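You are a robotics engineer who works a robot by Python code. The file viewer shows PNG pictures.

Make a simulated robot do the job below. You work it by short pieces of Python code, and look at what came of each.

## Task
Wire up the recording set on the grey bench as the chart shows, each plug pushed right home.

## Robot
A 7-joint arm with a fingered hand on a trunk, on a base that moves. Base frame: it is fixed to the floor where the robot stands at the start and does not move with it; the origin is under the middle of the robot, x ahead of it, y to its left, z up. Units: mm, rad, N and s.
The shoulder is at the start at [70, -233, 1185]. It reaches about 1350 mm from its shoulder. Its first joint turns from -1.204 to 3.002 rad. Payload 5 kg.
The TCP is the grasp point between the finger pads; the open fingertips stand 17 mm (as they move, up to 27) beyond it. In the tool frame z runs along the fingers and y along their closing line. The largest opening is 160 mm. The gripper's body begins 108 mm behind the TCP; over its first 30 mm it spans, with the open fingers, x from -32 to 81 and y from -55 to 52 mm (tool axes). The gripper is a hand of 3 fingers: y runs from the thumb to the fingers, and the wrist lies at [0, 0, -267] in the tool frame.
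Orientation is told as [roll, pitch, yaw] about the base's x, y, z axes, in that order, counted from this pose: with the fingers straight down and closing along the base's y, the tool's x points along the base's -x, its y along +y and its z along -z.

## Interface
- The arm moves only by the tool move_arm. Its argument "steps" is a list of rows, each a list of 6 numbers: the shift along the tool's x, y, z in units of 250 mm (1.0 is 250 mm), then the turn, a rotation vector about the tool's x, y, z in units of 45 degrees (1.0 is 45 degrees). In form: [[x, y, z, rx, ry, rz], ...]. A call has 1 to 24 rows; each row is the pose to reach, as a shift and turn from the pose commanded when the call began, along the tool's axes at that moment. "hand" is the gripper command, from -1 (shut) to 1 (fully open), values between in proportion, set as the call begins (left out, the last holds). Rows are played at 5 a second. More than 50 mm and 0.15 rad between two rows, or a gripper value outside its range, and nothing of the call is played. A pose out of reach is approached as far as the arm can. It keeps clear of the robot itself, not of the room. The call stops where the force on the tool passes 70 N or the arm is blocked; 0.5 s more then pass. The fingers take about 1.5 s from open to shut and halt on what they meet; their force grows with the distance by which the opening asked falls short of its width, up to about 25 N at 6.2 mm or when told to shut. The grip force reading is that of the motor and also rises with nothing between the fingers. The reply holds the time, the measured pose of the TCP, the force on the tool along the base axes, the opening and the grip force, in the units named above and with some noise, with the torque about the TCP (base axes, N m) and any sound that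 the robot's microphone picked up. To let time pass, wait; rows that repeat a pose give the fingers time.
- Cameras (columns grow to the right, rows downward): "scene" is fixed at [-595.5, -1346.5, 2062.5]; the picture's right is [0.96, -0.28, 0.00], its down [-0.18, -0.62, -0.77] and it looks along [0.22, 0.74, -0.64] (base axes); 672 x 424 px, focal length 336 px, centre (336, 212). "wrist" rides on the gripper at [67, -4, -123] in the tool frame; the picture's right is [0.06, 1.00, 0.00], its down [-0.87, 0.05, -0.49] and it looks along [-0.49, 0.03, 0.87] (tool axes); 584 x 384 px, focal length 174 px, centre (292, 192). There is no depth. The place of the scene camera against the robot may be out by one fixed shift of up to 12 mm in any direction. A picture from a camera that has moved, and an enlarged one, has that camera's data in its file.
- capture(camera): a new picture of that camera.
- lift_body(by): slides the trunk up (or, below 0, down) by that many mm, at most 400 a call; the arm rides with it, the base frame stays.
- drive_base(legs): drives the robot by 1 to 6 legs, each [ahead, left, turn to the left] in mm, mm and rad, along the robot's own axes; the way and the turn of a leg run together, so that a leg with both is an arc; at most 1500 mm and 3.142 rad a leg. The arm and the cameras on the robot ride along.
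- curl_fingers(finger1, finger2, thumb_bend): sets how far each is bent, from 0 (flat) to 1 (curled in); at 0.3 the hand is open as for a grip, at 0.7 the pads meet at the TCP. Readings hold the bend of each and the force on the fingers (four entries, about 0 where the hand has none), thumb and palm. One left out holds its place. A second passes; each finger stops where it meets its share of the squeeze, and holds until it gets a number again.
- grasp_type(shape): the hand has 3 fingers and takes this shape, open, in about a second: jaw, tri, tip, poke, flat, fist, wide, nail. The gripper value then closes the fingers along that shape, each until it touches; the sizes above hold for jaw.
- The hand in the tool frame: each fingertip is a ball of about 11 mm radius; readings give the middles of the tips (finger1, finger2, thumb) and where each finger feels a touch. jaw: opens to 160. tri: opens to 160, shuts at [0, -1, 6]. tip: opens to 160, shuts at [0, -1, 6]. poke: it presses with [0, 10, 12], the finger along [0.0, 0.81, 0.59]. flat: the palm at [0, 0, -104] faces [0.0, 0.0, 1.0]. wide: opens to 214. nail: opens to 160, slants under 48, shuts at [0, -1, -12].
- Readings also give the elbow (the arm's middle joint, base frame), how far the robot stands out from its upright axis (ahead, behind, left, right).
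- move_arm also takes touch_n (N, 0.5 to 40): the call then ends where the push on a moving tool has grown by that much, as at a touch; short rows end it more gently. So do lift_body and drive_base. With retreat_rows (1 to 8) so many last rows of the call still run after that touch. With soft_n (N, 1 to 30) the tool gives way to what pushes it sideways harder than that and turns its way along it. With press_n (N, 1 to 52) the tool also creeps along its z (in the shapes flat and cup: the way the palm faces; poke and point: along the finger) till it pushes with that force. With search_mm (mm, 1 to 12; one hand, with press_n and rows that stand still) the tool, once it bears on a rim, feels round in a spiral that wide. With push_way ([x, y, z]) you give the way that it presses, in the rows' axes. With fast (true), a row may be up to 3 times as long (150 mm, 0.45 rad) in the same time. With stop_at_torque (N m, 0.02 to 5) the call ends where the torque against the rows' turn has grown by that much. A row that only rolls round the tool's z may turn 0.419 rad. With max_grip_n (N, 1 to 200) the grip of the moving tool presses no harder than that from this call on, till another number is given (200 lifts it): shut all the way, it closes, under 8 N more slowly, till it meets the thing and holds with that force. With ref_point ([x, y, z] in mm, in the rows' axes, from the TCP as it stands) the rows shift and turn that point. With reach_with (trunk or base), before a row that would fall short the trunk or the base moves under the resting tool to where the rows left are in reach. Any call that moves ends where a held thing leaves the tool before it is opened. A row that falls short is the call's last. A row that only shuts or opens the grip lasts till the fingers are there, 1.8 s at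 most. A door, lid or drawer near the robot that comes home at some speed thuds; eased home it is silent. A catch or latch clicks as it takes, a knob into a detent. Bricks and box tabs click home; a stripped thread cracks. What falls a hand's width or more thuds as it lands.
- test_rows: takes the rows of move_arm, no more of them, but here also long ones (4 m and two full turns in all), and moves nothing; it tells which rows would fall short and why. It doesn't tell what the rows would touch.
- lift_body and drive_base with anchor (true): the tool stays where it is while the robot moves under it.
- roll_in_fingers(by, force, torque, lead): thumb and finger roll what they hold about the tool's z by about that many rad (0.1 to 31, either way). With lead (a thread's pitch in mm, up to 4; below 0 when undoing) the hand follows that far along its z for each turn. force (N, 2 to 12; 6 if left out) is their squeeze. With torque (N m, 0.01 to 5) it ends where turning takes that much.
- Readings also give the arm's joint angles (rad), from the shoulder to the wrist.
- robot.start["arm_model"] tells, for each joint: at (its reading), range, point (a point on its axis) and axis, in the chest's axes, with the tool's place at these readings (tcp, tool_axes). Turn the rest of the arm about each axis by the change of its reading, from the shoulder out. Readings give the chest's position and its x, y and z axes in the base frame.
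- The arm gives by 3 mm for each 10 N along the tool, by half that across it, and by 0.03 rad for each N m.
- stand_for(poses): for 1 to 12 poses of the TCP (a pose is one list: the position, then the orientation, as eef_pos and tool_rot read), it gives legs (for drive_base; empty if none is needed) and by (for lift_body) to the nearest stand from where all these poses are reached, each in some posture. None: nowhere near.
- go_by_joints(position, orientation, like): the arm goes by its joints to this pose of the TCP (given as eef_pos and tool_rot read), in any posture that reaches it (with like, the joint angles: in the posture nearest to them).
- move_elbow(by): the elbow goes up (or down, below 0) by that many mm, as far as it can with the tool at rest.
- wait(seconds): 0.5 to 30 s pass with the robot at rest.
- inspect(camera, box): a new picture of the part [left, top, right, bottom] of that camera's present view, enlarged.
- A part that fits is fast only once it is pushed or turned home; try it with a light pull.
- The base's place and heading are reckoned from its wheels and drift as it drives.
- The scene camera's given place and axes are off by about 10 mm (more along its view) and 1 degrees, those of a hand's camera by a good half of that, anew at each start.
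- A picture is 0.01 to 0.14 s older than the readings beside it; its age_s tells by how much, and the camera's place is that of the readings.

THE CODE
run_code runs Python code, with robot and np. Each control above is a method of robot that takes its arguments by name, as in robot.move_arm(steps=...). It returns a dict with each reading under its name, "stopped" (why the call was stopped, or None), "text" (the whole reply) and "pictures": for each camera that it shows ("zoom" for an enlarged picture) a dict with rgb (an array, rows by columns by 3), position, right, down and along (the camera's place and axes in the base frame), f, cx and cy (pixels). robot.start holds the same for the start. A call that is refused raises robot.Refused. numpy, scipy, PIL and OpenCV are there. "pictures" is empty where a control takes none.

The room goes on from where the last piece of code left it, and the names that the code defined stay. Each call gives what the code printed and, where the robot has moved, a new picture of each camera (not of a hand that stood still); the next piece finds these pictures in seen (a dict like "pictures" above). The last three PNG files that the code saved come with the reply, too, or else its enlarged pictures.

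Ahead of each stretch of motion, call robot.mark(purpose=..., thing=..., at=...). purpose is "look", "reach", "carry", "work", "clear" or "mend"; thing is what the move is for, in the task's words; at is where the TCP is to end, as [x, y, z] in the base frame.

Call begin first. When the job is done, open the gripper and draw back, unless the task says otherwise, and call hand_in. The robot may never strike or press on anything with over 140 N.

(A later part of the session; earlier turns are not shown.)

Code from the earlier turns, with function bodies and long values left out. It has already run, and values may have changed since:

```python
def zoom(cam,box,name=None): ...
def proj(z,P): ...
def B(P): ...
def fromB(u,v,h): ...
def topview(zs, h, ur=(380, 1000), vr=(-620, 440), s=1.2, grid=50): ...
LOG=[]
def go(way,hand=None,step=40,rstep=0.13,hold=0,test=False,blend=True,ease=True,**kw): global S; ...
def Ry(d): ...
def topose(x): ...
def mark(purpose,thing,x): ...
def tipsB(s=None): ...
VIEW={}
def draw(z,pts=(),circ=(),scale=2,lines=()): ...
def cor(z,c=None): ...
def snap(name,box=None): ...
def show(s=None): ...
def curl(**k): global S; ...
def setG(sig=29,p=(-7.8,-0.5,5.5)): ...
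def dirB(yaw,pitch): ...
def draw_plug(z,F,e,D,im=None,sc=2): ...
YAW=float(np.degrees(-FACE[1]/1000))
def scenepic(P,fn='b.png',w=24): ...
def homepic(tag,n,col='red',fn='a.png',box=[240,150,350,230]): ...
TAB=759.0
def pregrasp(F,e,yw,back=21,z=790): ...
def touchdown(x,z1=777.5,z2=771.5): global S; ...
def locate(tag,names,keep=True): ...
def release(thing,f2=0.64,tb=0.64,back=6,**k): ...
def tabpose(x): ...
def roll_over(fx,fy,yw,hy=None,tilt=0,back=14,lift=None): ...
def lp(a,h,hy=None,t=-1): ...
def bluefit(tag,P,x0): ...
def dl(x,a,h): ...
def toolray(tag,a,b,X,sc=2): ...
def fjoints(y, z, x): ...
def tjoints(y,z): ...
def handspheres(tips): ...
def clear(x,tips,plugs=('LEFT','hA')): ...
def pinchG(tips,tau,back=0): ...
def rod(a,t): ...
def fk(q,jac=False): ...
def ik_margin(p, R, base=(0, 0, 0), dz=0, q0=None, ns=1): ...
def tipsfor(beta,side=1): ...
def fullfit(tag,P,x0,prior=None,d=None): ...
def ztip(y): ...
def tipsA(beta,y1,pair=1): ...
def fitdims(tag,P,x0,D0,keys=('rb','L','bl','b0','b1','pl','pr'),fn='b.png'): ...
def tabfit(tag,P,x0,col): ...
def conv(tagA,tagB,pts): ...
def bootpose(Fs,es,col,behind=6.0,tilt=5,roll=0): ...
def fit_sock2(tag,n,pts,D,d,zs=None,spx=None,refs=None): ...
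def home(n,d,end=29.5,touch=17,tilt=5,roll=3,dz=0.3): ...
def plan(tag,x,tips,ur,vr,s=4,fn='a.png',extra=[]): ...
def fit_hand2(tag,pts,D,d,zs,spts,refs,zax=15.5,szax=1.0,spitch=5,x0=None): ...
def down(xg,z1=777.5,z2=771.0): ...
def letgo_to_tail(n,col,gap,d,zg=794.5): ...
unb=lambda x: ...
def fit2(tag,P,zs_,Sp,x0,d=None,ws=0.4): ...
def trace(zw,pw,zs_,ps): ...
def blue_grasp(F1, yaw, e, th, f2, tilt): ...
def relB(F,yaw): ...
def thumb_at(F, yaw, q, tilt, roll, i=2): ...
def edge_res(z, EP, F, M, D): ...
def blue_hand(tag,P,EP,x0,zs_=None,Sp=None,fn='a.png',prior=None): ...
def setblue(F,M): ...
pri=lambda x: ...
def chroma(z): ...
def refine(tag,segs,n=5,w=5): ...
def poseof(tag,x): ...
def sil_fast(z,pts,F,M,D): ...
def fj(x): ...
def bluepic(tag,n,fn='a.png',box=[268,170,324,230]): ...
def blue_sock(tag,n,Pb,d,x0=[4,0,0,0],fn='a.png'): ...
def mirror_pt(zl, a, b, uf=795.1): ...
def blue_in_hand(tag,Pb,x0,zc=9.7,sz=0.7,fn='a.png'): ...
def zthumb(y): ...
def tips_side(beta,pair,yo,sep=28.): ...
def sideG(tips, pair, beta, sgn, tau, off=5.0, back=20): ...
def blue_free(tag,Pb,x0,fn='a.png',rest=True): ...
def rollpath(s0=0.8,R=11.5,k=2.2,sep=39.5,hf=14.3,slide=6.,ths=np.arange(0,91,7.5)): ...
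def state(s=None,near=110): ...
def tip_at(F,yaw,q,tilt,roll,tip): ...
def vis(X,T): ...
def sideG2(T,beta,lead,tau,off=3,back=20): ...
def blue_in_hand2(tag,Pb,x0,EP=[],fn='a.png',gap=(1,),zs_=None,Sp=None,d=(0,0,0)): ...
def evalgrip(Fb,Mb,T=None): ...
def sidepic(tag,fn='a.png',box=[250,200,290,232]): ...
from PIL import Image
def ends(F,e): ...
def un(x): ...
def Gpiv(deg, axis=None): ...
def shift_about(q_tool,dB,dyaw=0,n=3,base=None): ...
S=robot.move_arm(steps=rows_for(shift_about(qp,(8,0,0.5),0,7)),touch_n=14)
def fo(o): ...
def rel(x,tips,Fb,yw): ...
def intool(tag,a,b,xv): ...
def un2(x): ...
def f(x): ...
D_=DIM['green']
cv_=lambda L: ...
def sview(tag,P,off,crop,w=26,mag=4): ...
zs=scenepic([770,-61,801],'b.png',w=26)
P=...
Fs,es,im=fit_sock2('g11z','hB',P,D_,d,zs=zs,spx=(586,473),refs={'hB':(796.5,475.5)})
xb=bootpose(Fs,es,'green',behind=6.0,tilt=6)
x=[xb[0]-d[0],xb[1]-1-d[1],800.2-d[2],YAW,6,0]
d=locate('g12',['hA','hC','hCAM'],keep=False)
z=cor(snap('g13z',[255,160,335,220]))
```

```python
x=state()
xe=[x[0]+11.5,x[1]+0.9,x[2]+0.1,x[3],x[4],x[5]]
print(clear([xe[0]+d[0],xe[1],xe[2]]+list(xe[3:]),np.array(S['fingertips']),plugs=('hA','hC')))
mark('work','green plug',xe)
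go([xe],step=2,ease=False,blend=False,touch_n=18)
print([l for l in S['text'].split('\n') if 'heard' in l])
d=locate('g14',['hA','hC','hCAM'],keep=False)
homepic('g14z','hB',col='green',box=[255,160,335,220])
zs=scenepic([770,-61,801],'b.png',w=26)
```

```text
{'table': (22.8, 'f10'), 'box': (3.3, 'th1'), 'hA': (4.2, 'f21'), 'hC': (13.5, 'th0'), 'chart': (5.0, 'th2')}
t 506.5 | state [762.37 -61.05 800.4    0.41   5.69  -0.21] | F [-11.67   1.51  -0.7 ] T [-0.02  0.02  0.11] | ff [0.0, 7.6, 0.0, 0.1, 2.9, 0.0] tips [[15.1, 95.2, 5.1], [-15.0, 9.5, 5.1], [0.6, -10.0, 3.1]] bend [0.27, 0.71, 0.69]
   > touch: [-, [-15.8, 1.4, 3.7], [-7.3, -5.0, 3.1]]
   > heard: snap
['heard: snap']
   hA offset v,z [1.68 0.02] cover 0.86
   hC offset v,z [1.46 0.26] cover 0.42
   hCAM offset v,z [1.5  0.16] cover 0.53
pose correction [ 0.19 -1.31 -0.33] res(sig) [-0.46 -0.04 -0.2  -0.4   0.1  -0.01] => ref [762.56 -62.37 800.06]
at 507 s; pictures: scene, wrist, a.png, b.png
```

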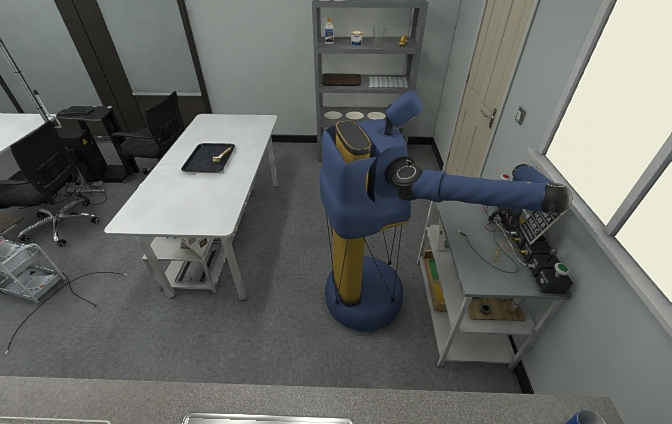

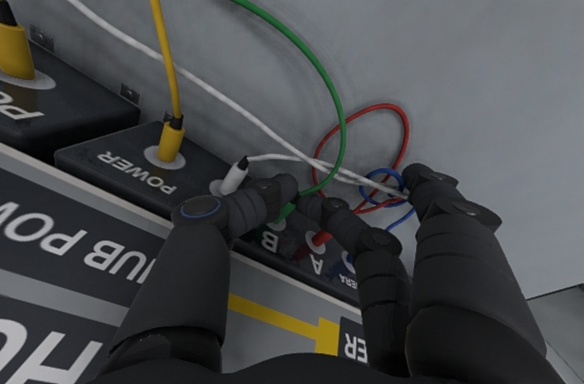

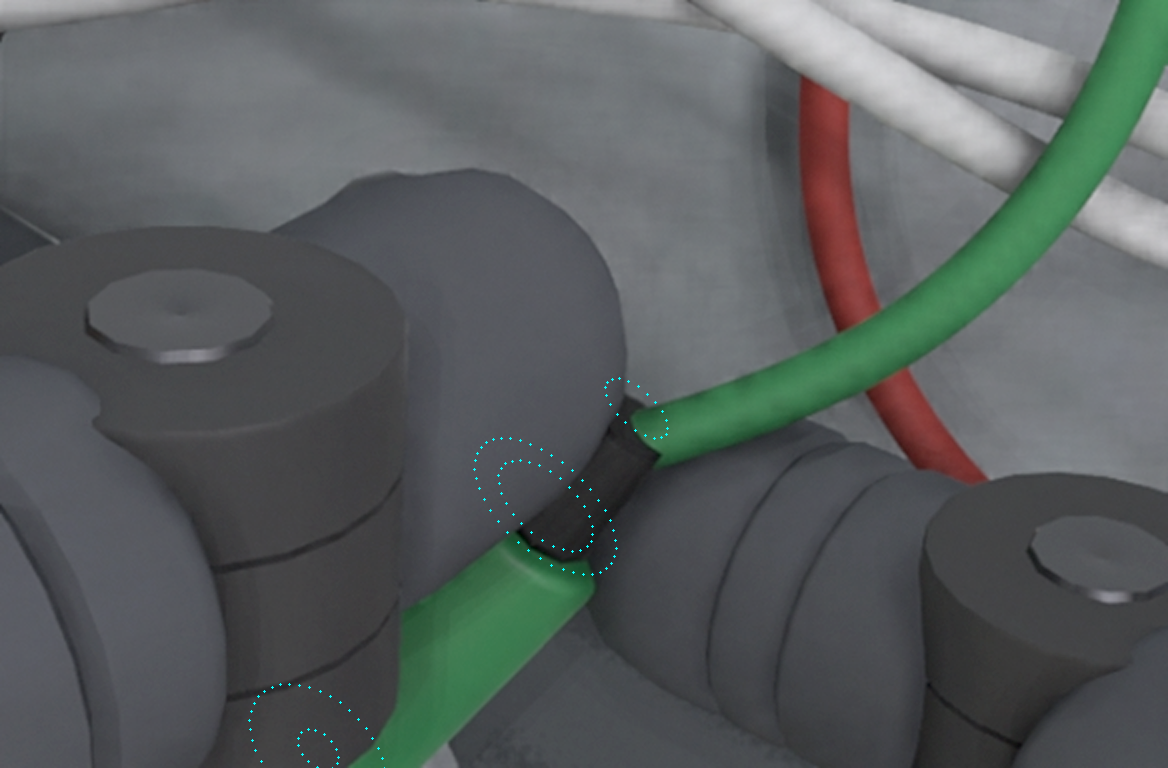

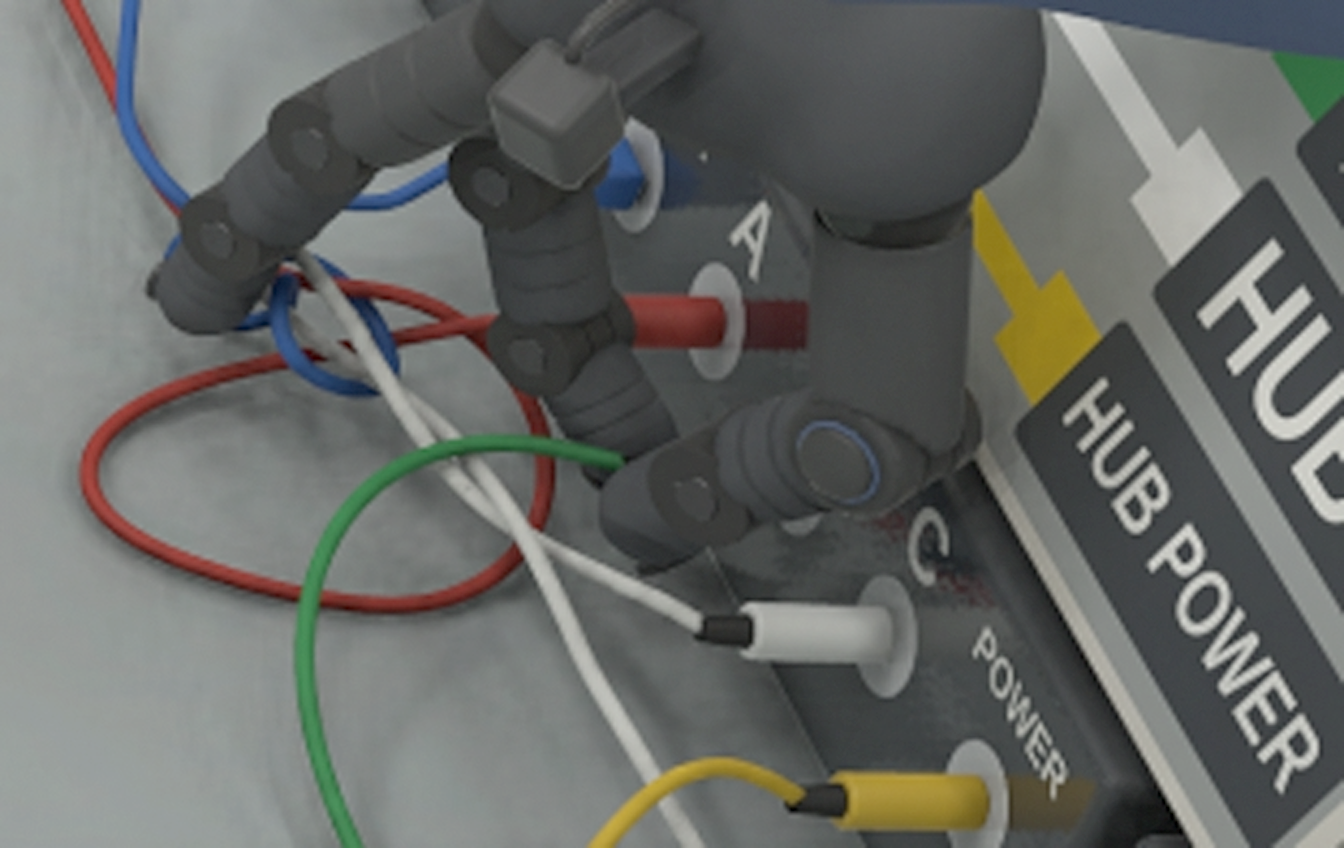

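```python
release('green plug',f2=0.65,tb=0.65,back=5)
homepic('g15z','hB',col='green',box=[255,160,335,220])
c=proj(robot.start['pictures']['scene'],fromB(620,-220,770))
zs=zoom('scene',[int(c[0]-70),int(c[1]-48),int(c[0]+70),int(c[1]+40)]);Image.fromarray(draw(zs,scale=2)).save('b.png')
Image.fromarray(topview([zs],765,ur=(420,820),vr=(-520,60),s=2)).save('c.png')
```

```text
t 507.1 | state [761.54 -61.37 800.93   0.21   5.86  -0.07] | F [-2.43  2.88 -0.1 ] T [0.   0.02 0.08] | ff [0.0, 6.8, 0.0, 0.0, 2.2, 0.0] tips [[15.1, 95.2, 5.1], [-15.0, 6.7, 4.0], [-0.7, -11.9, 4.3]] bend [0.27, 0.71, 0.69]
   > touch: [-, [-15.6, -0.9, 3.0], [-5.8, -4.8, 3.2]]
t 508.1 | state [761.42 -62.57 801.92   0.1    5.84  -0.05] | F [ 0.41 -0.29  0.1 ] T [ 0.04 -0.02  0.  ] | ff [0.0, 0.0, 0.0, 0.0, 0.1, 0.0] tips [[15.1, 95.2, 5.1], [-15.7, 21.4, 5.6], [0.3, -22.2, 4.2]] bend [0.27, 0.65, 0.64]
   > mean force: [0.12, 0.95, -0.12]
at 508 s; pictures: scene, wrist, a.png, b.png, c.png
```

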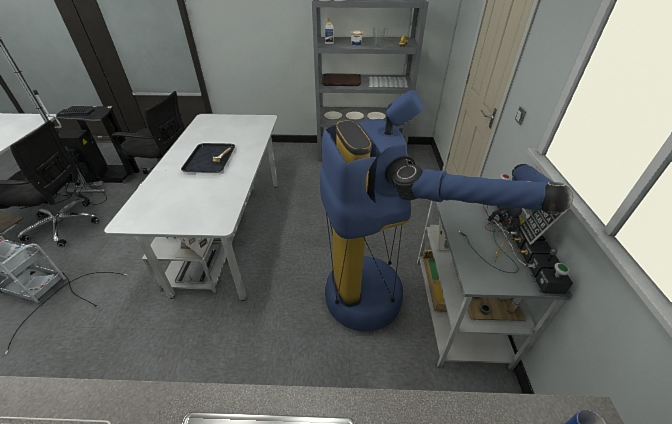

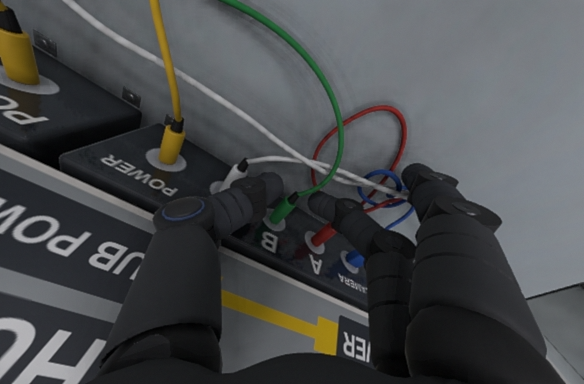

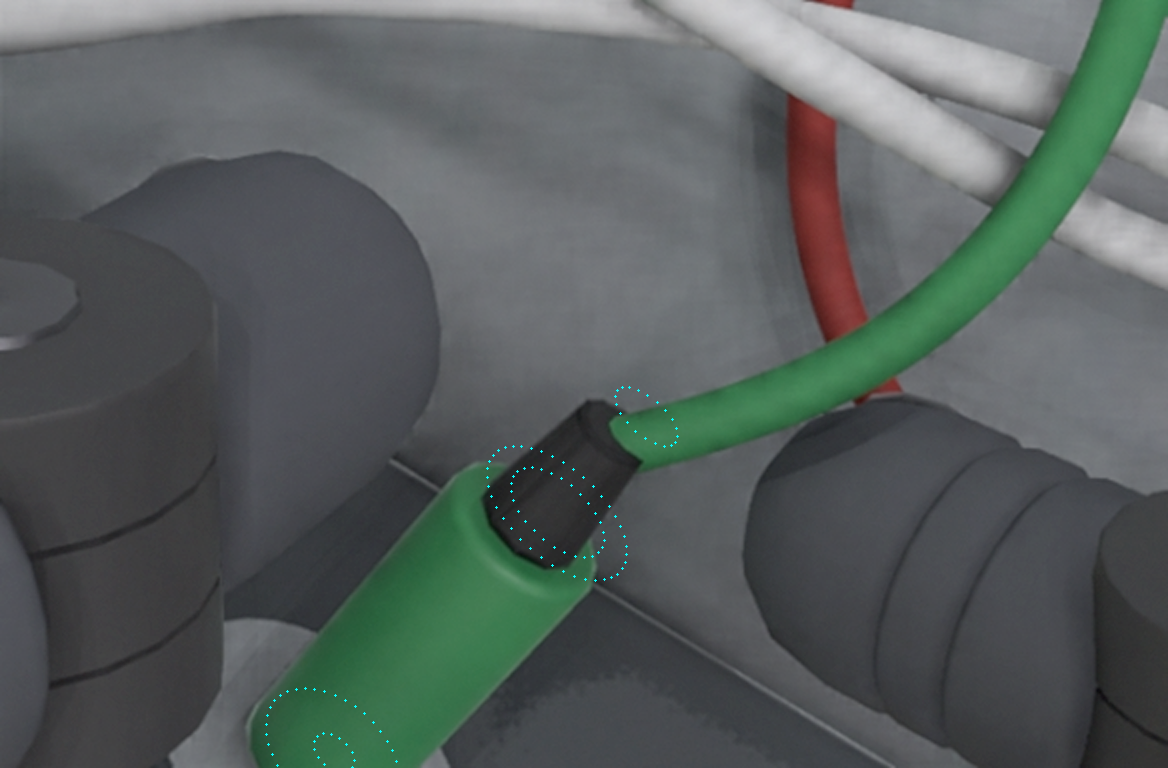

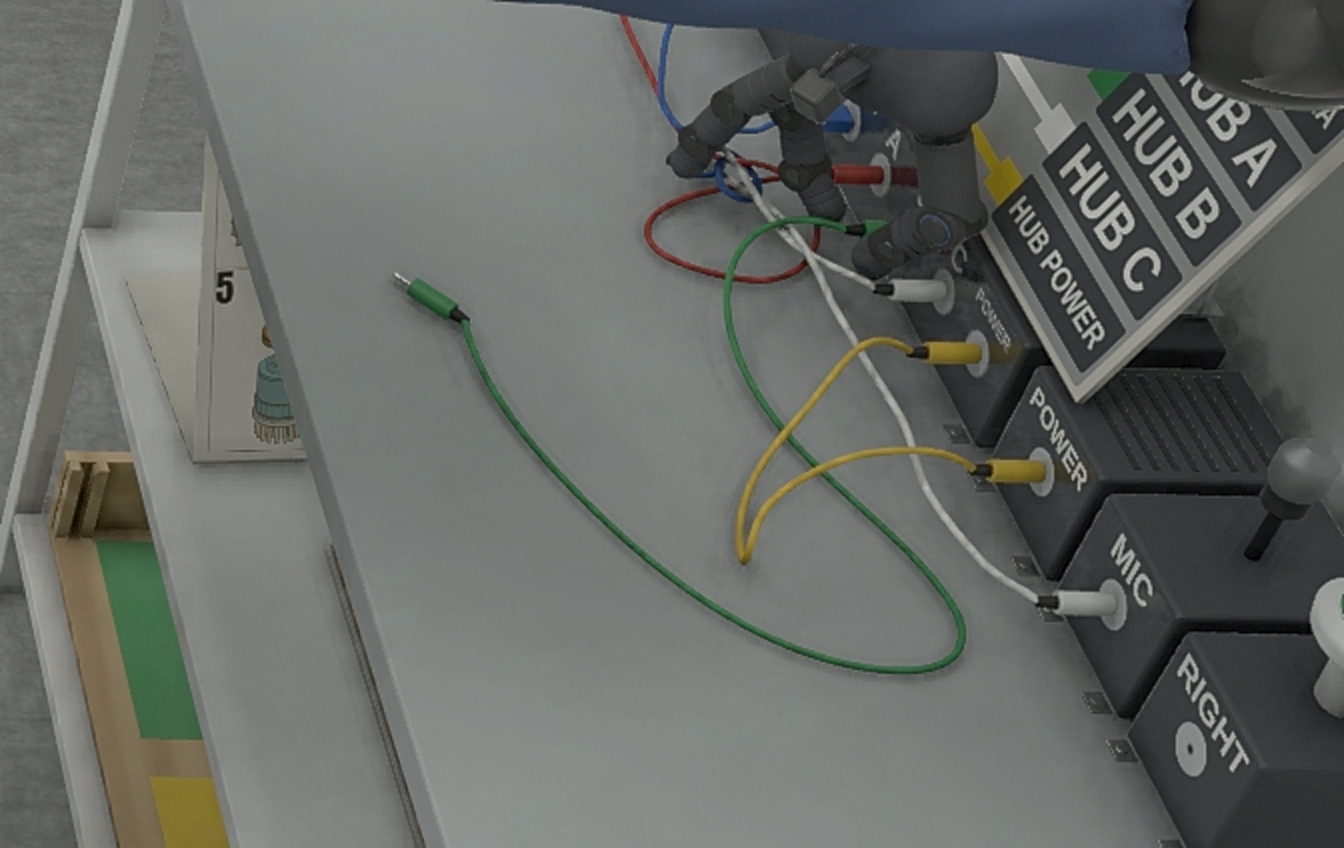

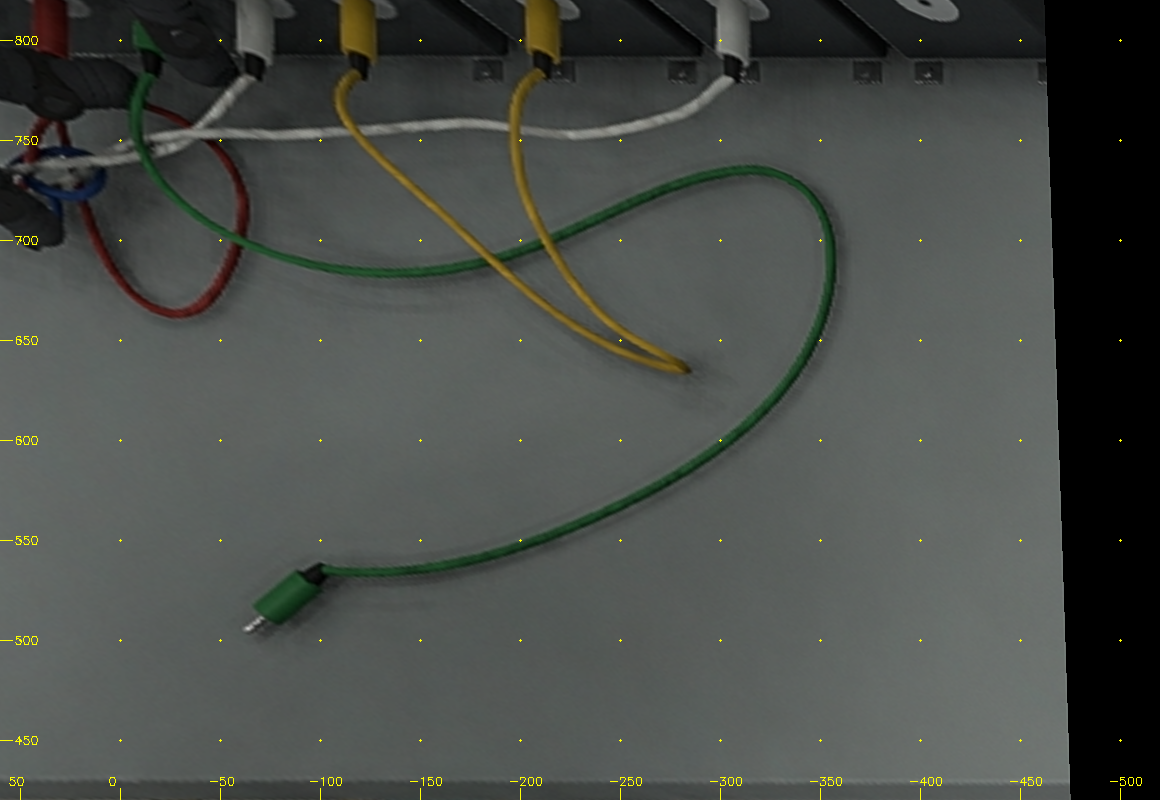

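```python
setG(33,(-7.7,-0.3,5.4));x=state()
xg=pregrasp(np.array([508,-80,765.]),np.array([np.cos(np.radians(130)),np.sin(np.radians(130)),0]),130,back=23,z=795);print(xg)
way=[[x[0]-3,x[1],x[2]+30,x[3],x[4],0],[735,-65,858,8,3,0],[620,-80,858,75,0,0],[xg[0]+8,xg[1],825,126,0,0],xg]
mark('reach','green plug',xg[:2]+[772]+xg[3:])
go(way[:1],step=12,ease=False) if False else None
go(way,hold=2)
z=cor(snap('h1',[240,140,360,225]))
Image.fromarray(draw_plug(z,fromB(508,-80,TAB+5.85),dirB(130,0),D_)).save('a.png')
```

```text
[np.float64(522.7841150227904), np.float64(-97.61902219173649), 795, 130, 0, 0]
t 512.7 | state [ 521.02 -100.41  794.42  130.     -0.27   -0.25] | F [ 0.03 -0.09  0.8 ] T [-0.01 -0.01  0.  ] | ff [0.0, 0.0, 0.1, 0.0, 0.0, 0.0] tips [[15.1, 95.2, 5.1], [-15.7, 21.4, 5.6], [0.3, -22.2, 4.2]] bend [0.27, 0.65, 0.64]
   > mean force: [-0.06, 0.18, -0.55]
at 513 s; pictures: scene, wrist, a.png
```

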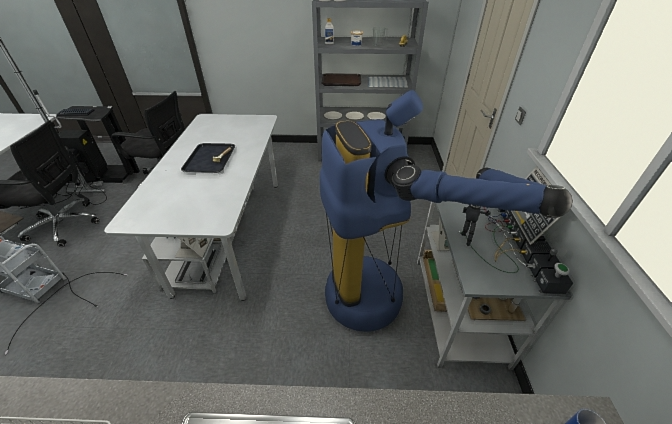

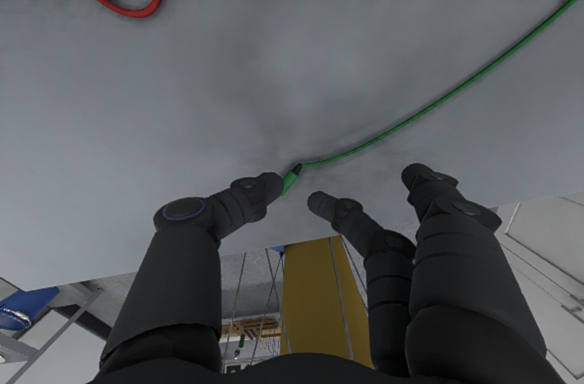

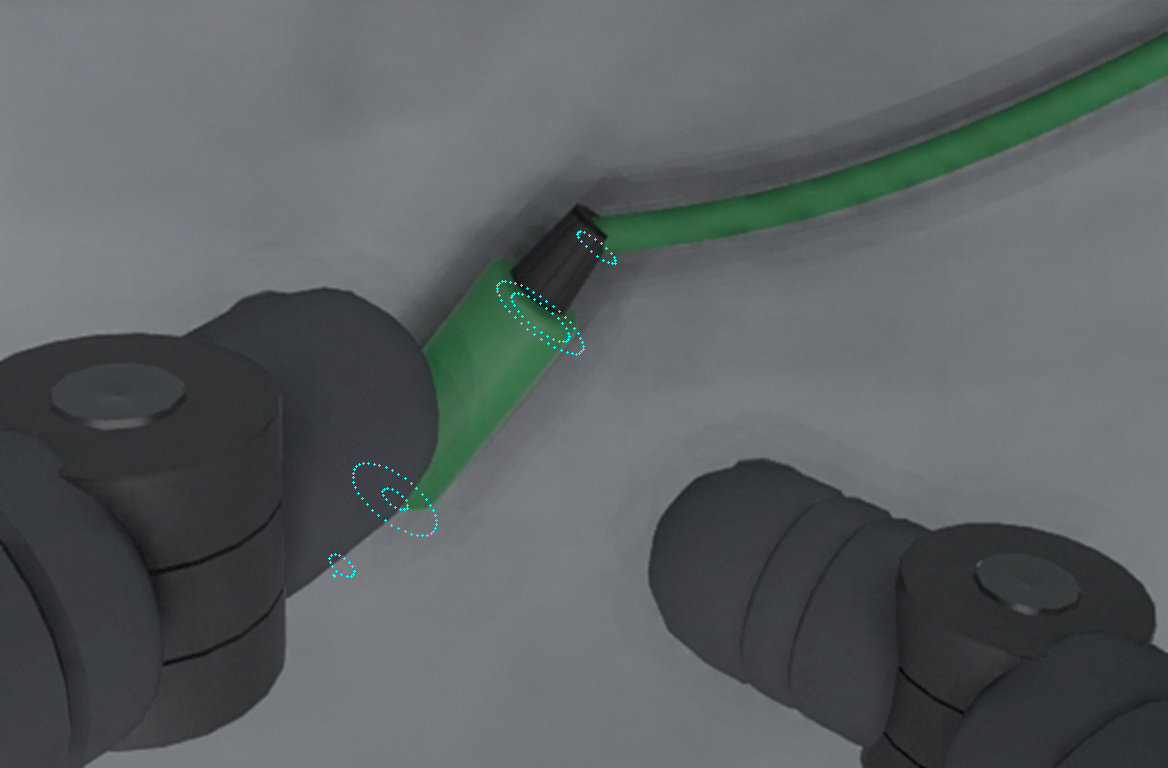

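```python
P={'boot':[(578,205),(545,238),(515,268),(608,235),(588,270),(567,305)],'body':[(495,262),(460,305),(425,347),(575,325),(520,392),(470,455),(432,503),(415,510)]}
F,e,yw=tabfit('h1',P,[510,-80,130],'green')
z=cor(VIEW['h1']);Image.fromarray(draw_plug(z,fromB(*F),dirB(yw,0),D_)).save('a.png')
xg=pregrasp(F,e,yw,back=23);print(xg,state())
pp,RR=topose(xg[:2]+[772.6]+xg[3:])
for t in S['fingertips']:print(B(pp+RR@np.array(t)))
```

```text
h1 green [510.99 -79.93 129.53] res [ 0.27 -0.28 -0.39 -0.15 -0.29 -0.26 -0.07 -0.25 -0.07  0.06 -0.3  -0.11
  0.05 -0.05]
[np.float64(525.6312081490714), np.float64(-97.66622753683674), 790, np.float64(129.5296267507329), 0, 0] [ 521.02 -100.41  794.42  130.     -0.27   -0.25]
[ 518.71 -195.61  772.9 ]
[ 511.49 -115.96  772.4 ]
[539.84 -79.18 773.8 ]
at 513 s; pictures: a.png
```

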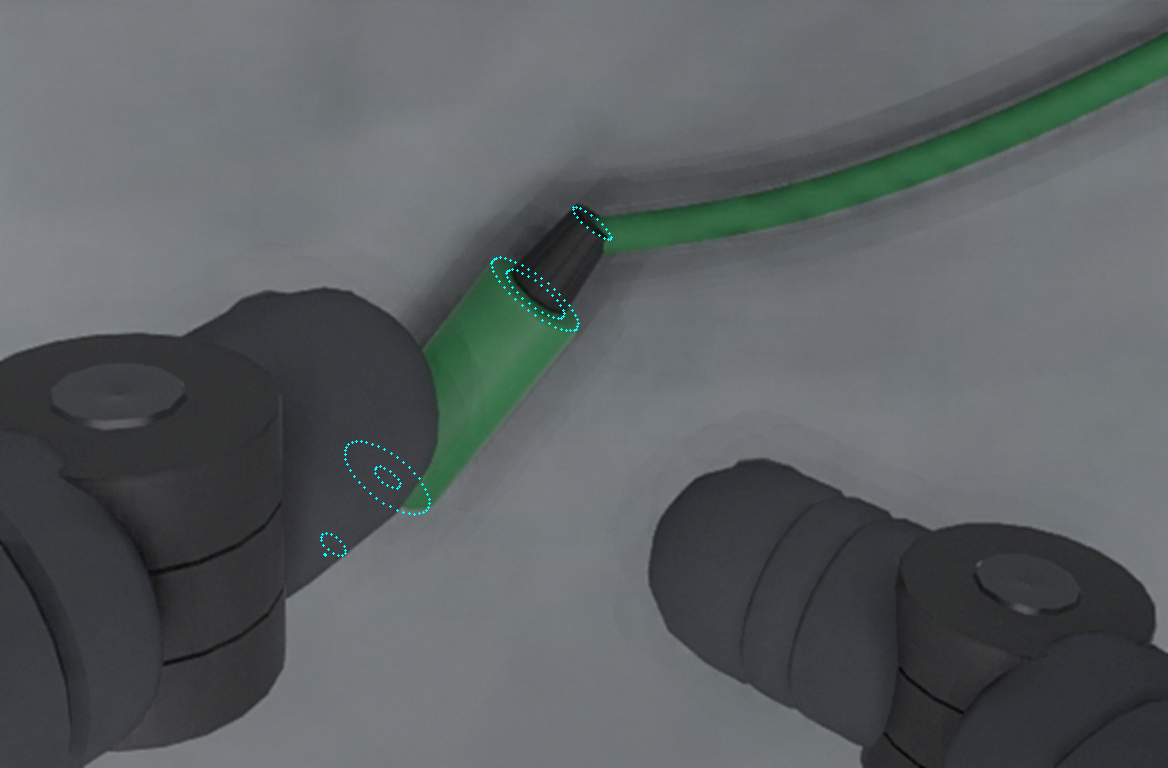

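```python
touchdown(xg,778,772.6)
z=cor(snap('h2',[260,155,340,215]))
Image.fromarray(draw_plug(z,fromB(*F),dirB(yw,0),D_)).save('a.png')
print(xg)
```

```text
t 514.7 | state [527.23 -95.94 776.25 129.55  -0.04  -0.14] | F [1.11 0.16 0.7 ] T [ 0.01 -0.02  0.01] | ff [0.0, 0.0, 0.0, 0.0, 0.0, 0.0] tips [[15.1, 95.2, 5.1], [-15.7, 21.4, 5.6], [0.3, -22.2, 4.2]] bend [0.27, 0.65, 0.64]
[np.float64(525.6312081490714), np.float64(-97.66622753683674), 790, np.float64(129.5296267507329), 0, 0]
at 515 s; pictures: scene, wrist, a.png
```

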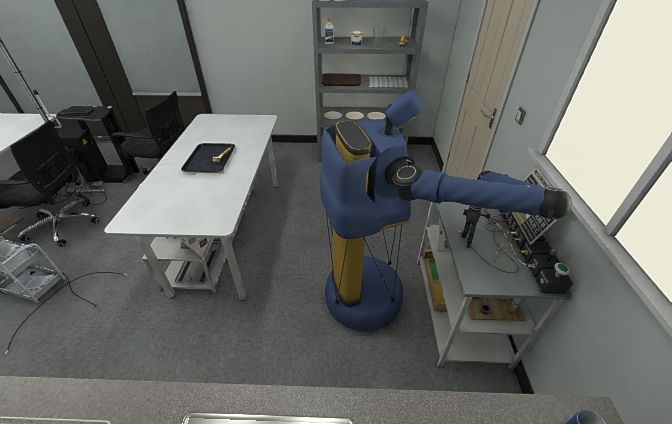

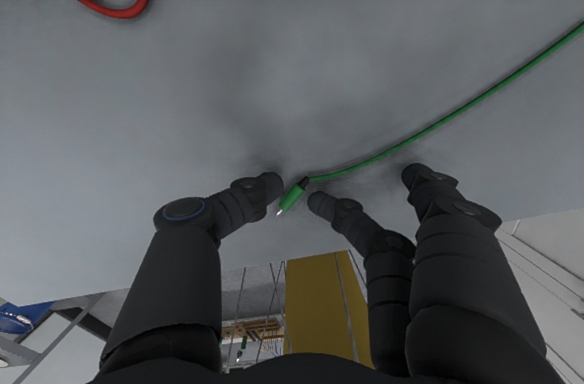

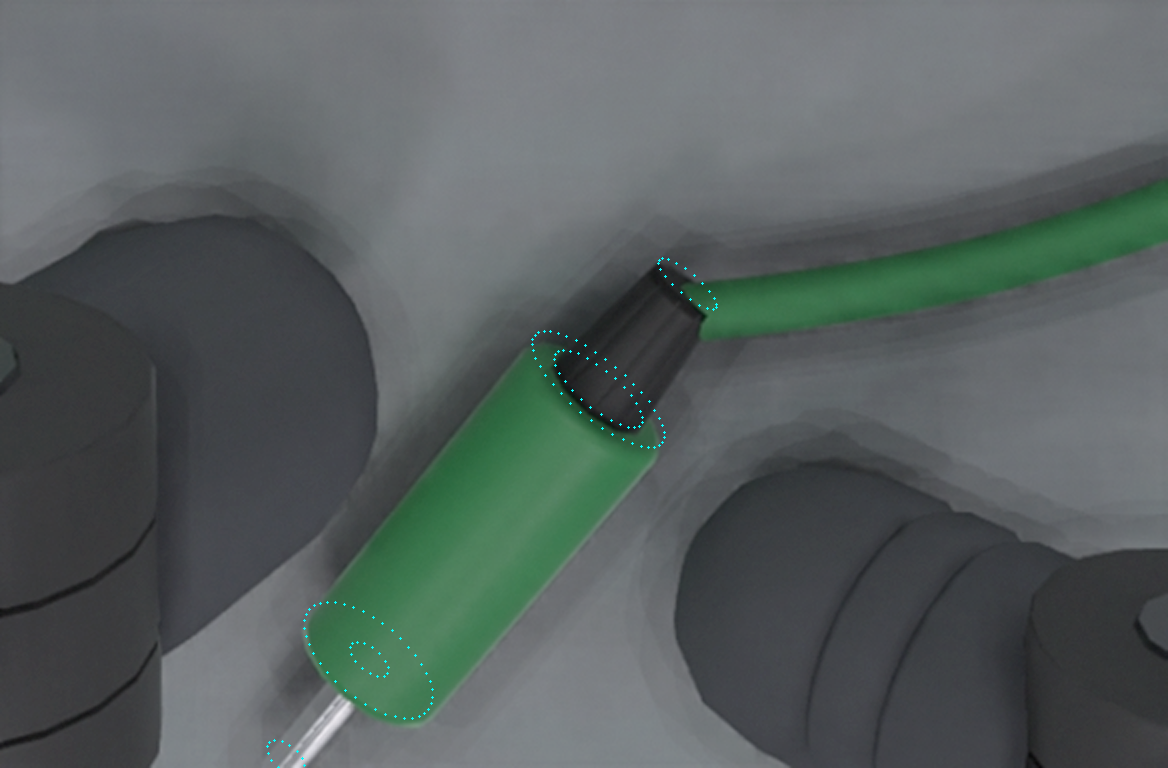

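```python
x=state()
tgt=np.array([525.3,-97.3,772.8]);cmd=x[:3]+(tgt-x[:3])*np.array([0.7,0.7,0.85])
go([list(cmd)+[yw,0,0]],step=0.9,ease=False,touch_n=1.5,hold=1)
z=cor(snap('h3',[260,155,340,215]))
Image.fromarray(draw_plug(z,fromB(*F),dirB(yw,0),D_)).save('a.png')
```

```text
t 516.1 | state [525.64 -97.52 773.45 129.52  -0.05  -0.12] | F [ 0.22 -1.61  4.2 ] T [ 0.02  0.04 -0.02] | ff [0.0, 1.6, 0.1, 0.1, 2.5, 0.0] tips [[15.1, 95.2, 5.1], [-15.1, 20.4, 7.4], [0.0, -22.2, 5.2]] bend [0.27, 0.65, 0.66]
   > touch: [-, [-15.6, 19.0, 18.7], [-0.6, -25.0, 19.1]]
   > stopped in row 4: the force on the tool changed by as much as was asked; the commanded pose now lies on the row's line, as far along as the tool got
at 516 s; pictures: scene, wrist, a.png
```

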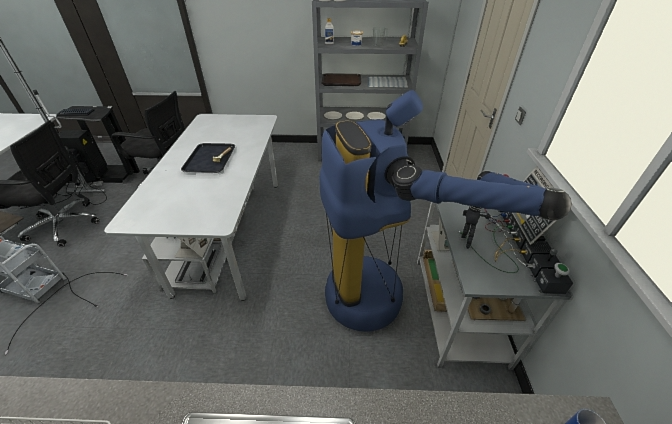

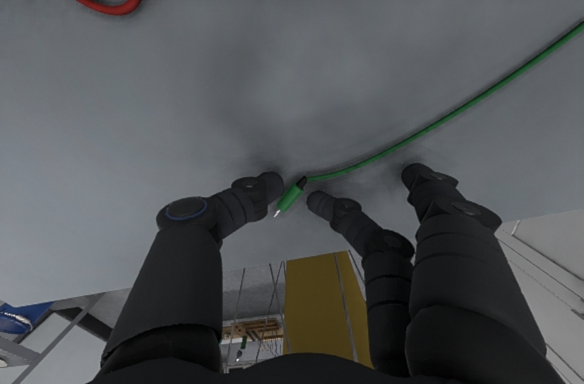

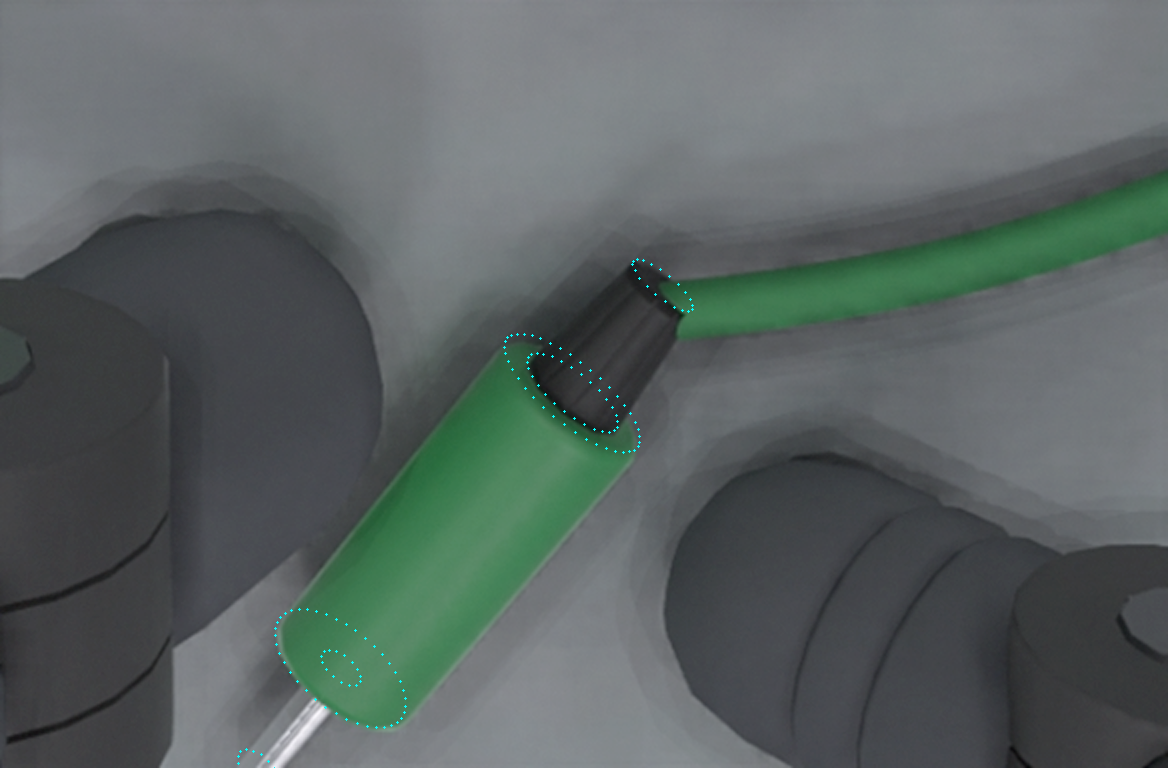

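```python
import re
def ln(s,k):
    m=[l for l in s['text'].split('\n') if l.startswith(k)];return m[0][len(k):] if m else ''
for i in range(1,len(LOG)):
    a,b=LOG[i-1],LOG[i]
    try:
        if a['eef_pos'][2]<783 and a['bend'][1]<0.67 and b['bend'][1]>0.675:
            print(round(a['t']),'z',a['eef_pos'][2],'before',a['finger forces'][:5] if 'finger forces' in a else ln(a,'finger forces:'),ln(a,'fingertips:')[20:],'| after',ln(b,'finger forces:'),ln(b,'fingertips:')[20:],ln(b,'touch:'))
    except Exception as ex:pass
print(S['eef_pos'])
```

```text
14 z 779.0 before [0.0, 0.0, 0.0, 0.0, 0.5]  [-15.2, 21.6, 6.5], [-0.6, -22.1, 4.3]] | after  [0.0, 8.1, 0.0, 0.1, 7.1, 0.0]  [-15.5, 7.3, 3.6], [0.1, -10.7, 4.8]]  [-, [-10.1, 3.3, 13.8], [-4.2, -4.8, 10.2]]
62 z 778.7 before [0.2, 0.0, 0.0, 0.0, 0.8]  [-15.0, 21.8, 5.5], [-0.2, -21.8, 5.2]] | after  [0.1, 8.5, 0.0, 0.0, 8.3, 0.0]  [-14.9, 7.3, 4.1], [0.5, -8.8, 3.0]]  [-, [-9.6, 3.1, 14.9], [-3.8, -5.4, 9.6]]
157 z 779.8 before [0.0, 0.0, 0.0, 0.0, 1.5]  [-15.1, 20.1, 6.0], [0.1, -21.9, 5.1]] | after  [0.0, 8.6, 0.0, 0.0, 8.1, 0.1]  [-15.2, 8.0, 3.9], [-0.2, -9.3, 3.1]]  [-, [-8.8, 3.8, 14.7], [-3.7, -3.6, 9.4]]
182 z 779.7 before [0.1, 0.0, 0.0, 0.1, 0.0]  [-15.0, 19.8, 5.9], [0.2, -22.8, 5.7]] | after  [0.0, 10.4, 0.0, 0.0, 11.2, 0.0]  [-15.2, 8.8, 3.9], [0.7, -5.8, 2.1]]  [-, [-9.5, 6.1, 14.5], [-4.9, -3.3, 10.8]]
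211 z 778.9 before [0.1, 0.0, 0.1, 0.0, 1.8]  [-15.1, 21.6, 6.1], [-0.9, -22.2, 4.9]] | after  [0.0, 8.5, 0.1, 0.0, 8.5, 0.1]  [-14.8, 6.7, 3.6], [-0.2, -7.8, 3.7]]  [-, [-9.6, 4.1, 14.3], [-4.0, -2.5, 8.3]]
326 z 779.2 before [0.0, 0.0, 0.0, 0.1, 1.2]  [-15.5, 18.8, 6.3], [-0.2, -18.5, 3.8]] | after  [0.0, 8.5, 0.0, 0.0, 8.5, 0.0]  [-14.4, 7.1, 3.9], [-0.1, -16.5, 3.3]]  [-, [-11.3, 0.1, 3.2], [-5.0, -10.6, 3.9]]
381 z 779.9 before [0.1, 0.0, 0.1, 0.0, 0.7]  [-15.0, 18.2, 5.9], [-0.1, -25.9, 4.9]] | after  [0.0, 8.6, 0.0, 0.1, 15.0, 0.1]  [-15.2, 4.2, 0.1], [0.0, -20.4, 7.2]]  [-, [-9.2, -1.0, 10.6], [-2.5, -16.8, 14.2]]
451 z 778.6 before [0.1, 0.4, 0.0, 0.1, 0.1]  [-15.1, 21.0, 6.7], [-0.1, -22.6, 4.9]] | after  [0.1, 10.2, 0.1, 0.0, 10.3, 0.0]  [-15.4, 8.2, 5.1], [0.1, -7.1, 1.5]]  [-, [-9.0, 4.8, 14.1], [-4.3, -2.9, 9.1]]
487 z 779.0 before [0.0, 0.0, 0.0, 0.0, 0.1]  [-14.6, 21.0, 5.5], [0.1, -22.1, 5.6]] | after  [0.0, 11.6, 0.0, 0.0, 12.0, 0.0]  [-14.6, 10.1, 4.7], [-0.7, -5.4, 2.4]]  [-, [-9.2, 5.9, 15.7], [-4.7, -0.9, 9.2]]
[475.0, -261.2, 779.5]
at 516 s; pictures: none, as the robot has not moved
```

```python
curl(finger2=0.73,thumb_bend=0.73)
z=cor(snap('h4',[260,155,340,215]))
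Image.fromarray(draw_plug(z,fromB(*F),dirB(yw,0),D_)).save('a.png')
```

```text
t 517.2 | state [525.82 -97.14 773.01 129.51  -0.07  -0.15] | F [0.63 0.63 1.2 ] T [ 0.03 -0.01  0.  ] | ff [0.0, 3.6, 0.0, 0.0, 5.1, 0.0] tips [[15.1, 95.2, 5.1], [-15.0, 10.9, 4.6], [0.1, -9.4, 4.0]] bend [0.27, 0.7, 0.7]
   > mean force: [0.18, 0.45, 2.14]
   > touch: [-, [-11.3, 5.6, 8.5], [-5.1, -3.6, 9.3]]
at 517 s; pictures: scene, wrist, a.png
```

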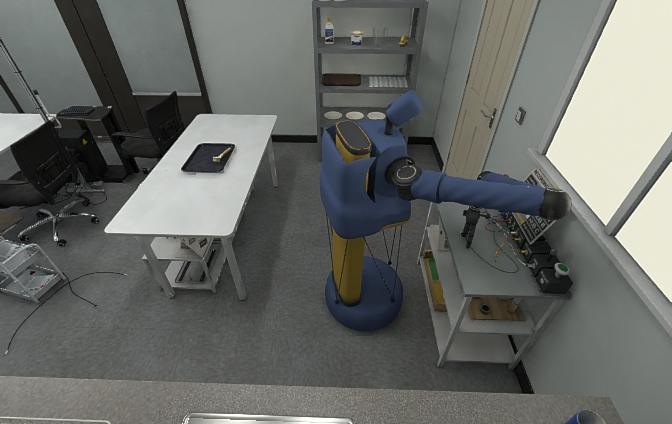

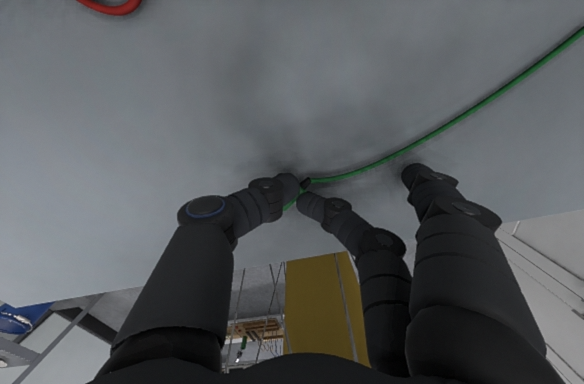

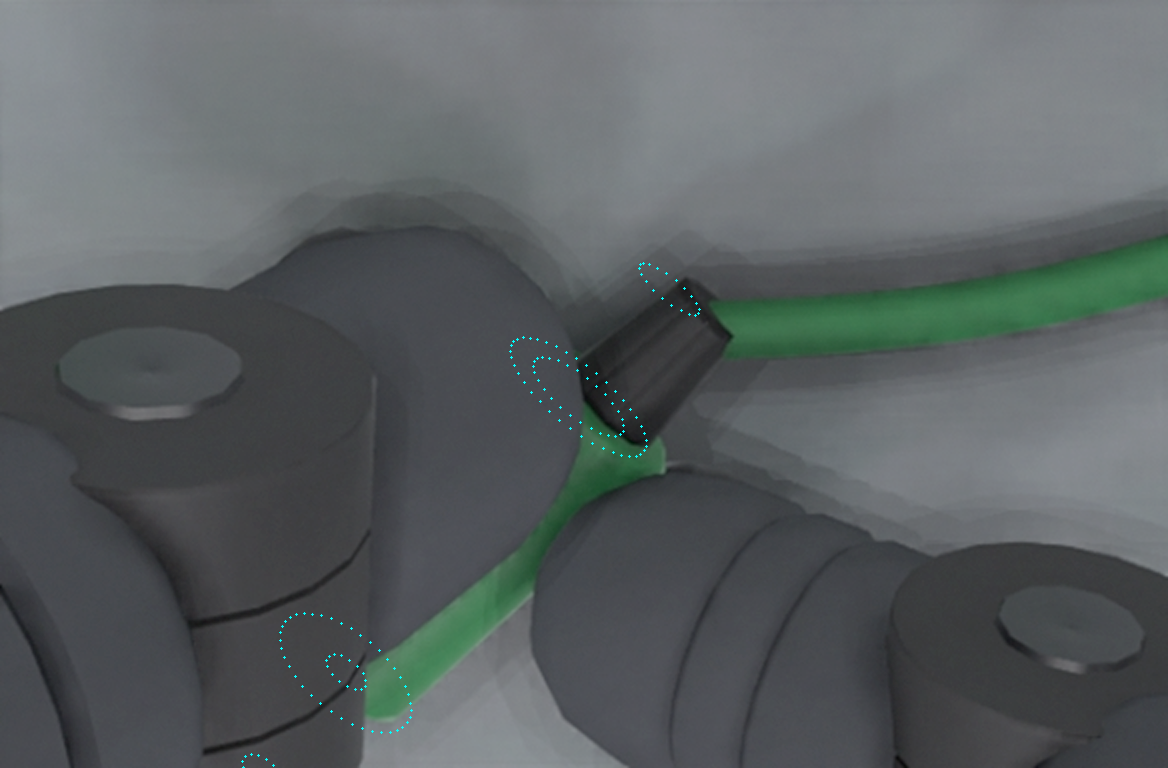

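```python
S=robot.wait(seconds=0.5);LOG.append(S);show()
z=cor(snap('h4',[260,155,340,215]))
Image.fromarray(draw_plug(z,fromB(*F),dirB(yw,0),D_)).save('a.png')
```

```text
t 517.7 | state [525.83 -97.22 773.02 129.5   -0.06  -0.15] | F [0.98 0.54 1.5 ] T [ 0.01 -0.01 -0.02] | ff [0.1, 3.7, 0.1, 0.0, 5.2, 0.0] tips [[15.1, 95.2, 5.1], [-15.0, 10.9, 4.6], [0.1, -9.4, 4.0]] bend [0.27, 0.7, 0.7]
   > mean force: [0.64, 0.62, 2.34]
   > touch: [-, [-10.4, 6.0, 8.8], [-4.5, -3.3, 10.2]]
at 518 s; pictures: scene, wrist, a.png
```

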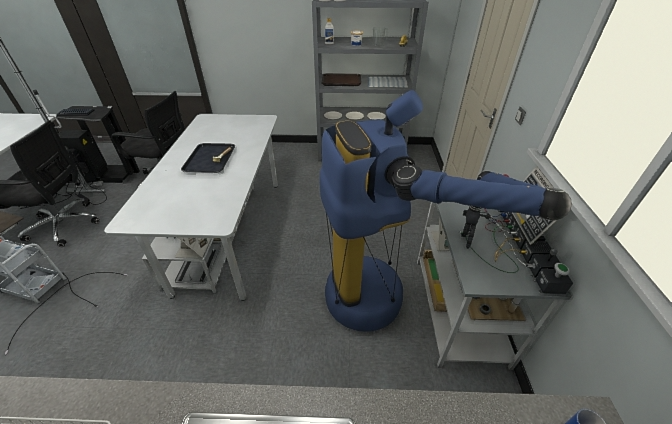

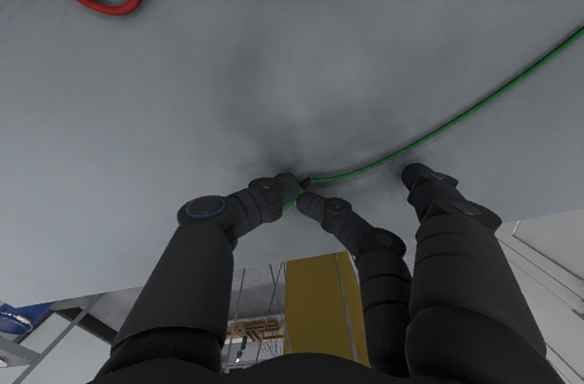

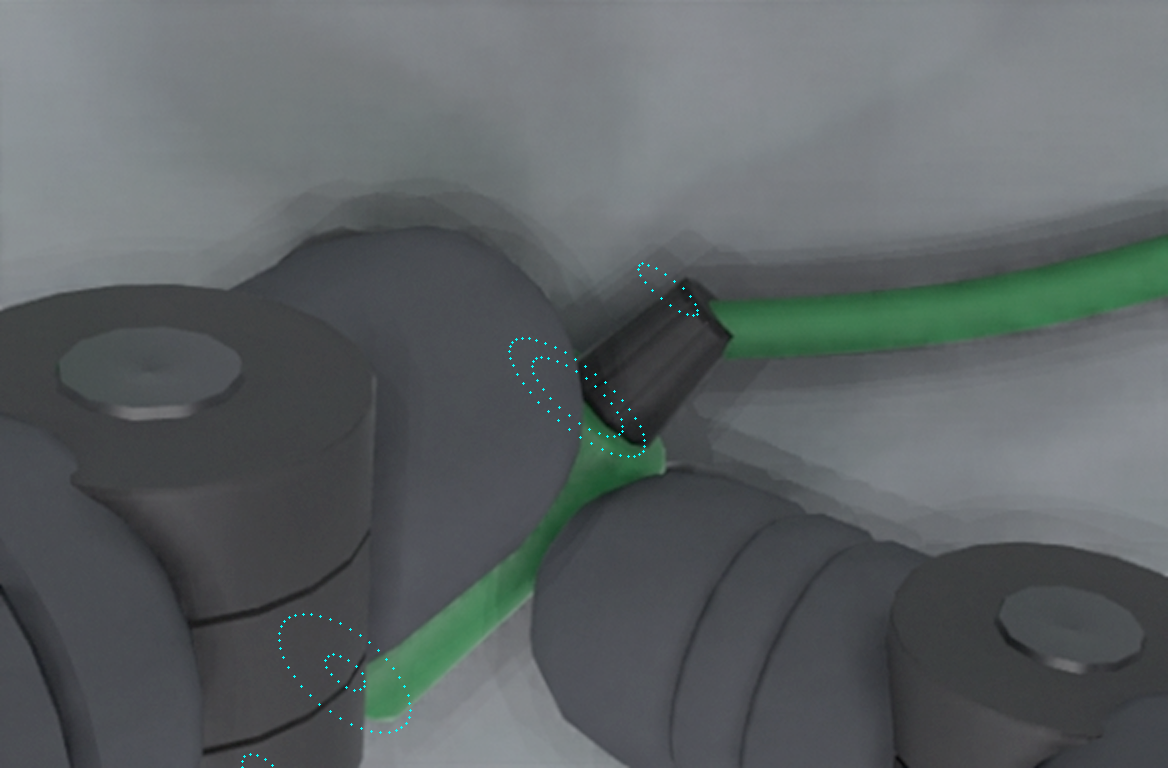

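```python
curl(finger2=0.73,thumb_bend=0.73)
z=cor(snap('h4',[260,155,340,215]))
Image.fromarray(draw_plug(z,fromB(*F),dirB(yw,0),D_)).save('a.png')
```

```text
t 519.0 | state [525.89 -97.33 773.61 129.5   -0.07  -0.15] | F [0.07 1.08 5.3 ] T [-0.04  0.04  0.01] | ff [0.0, 8.6, 0.0, 0.0, 10.1, 0.0] tips [[15.1, 95.2, 5.1], [-15.2, 8.5, 4.3], [0.6, -5.9, 2.4]] bend [0.27, 0.71, 0.73]
   > mean force: [0.23, 0.37, 2.14]
   > touch: [-, [-10.2, 4.8, 12.7], [-4.2, -1.5, 8.6]]
at 519 s; pictures: scene, wrist, a.png
```

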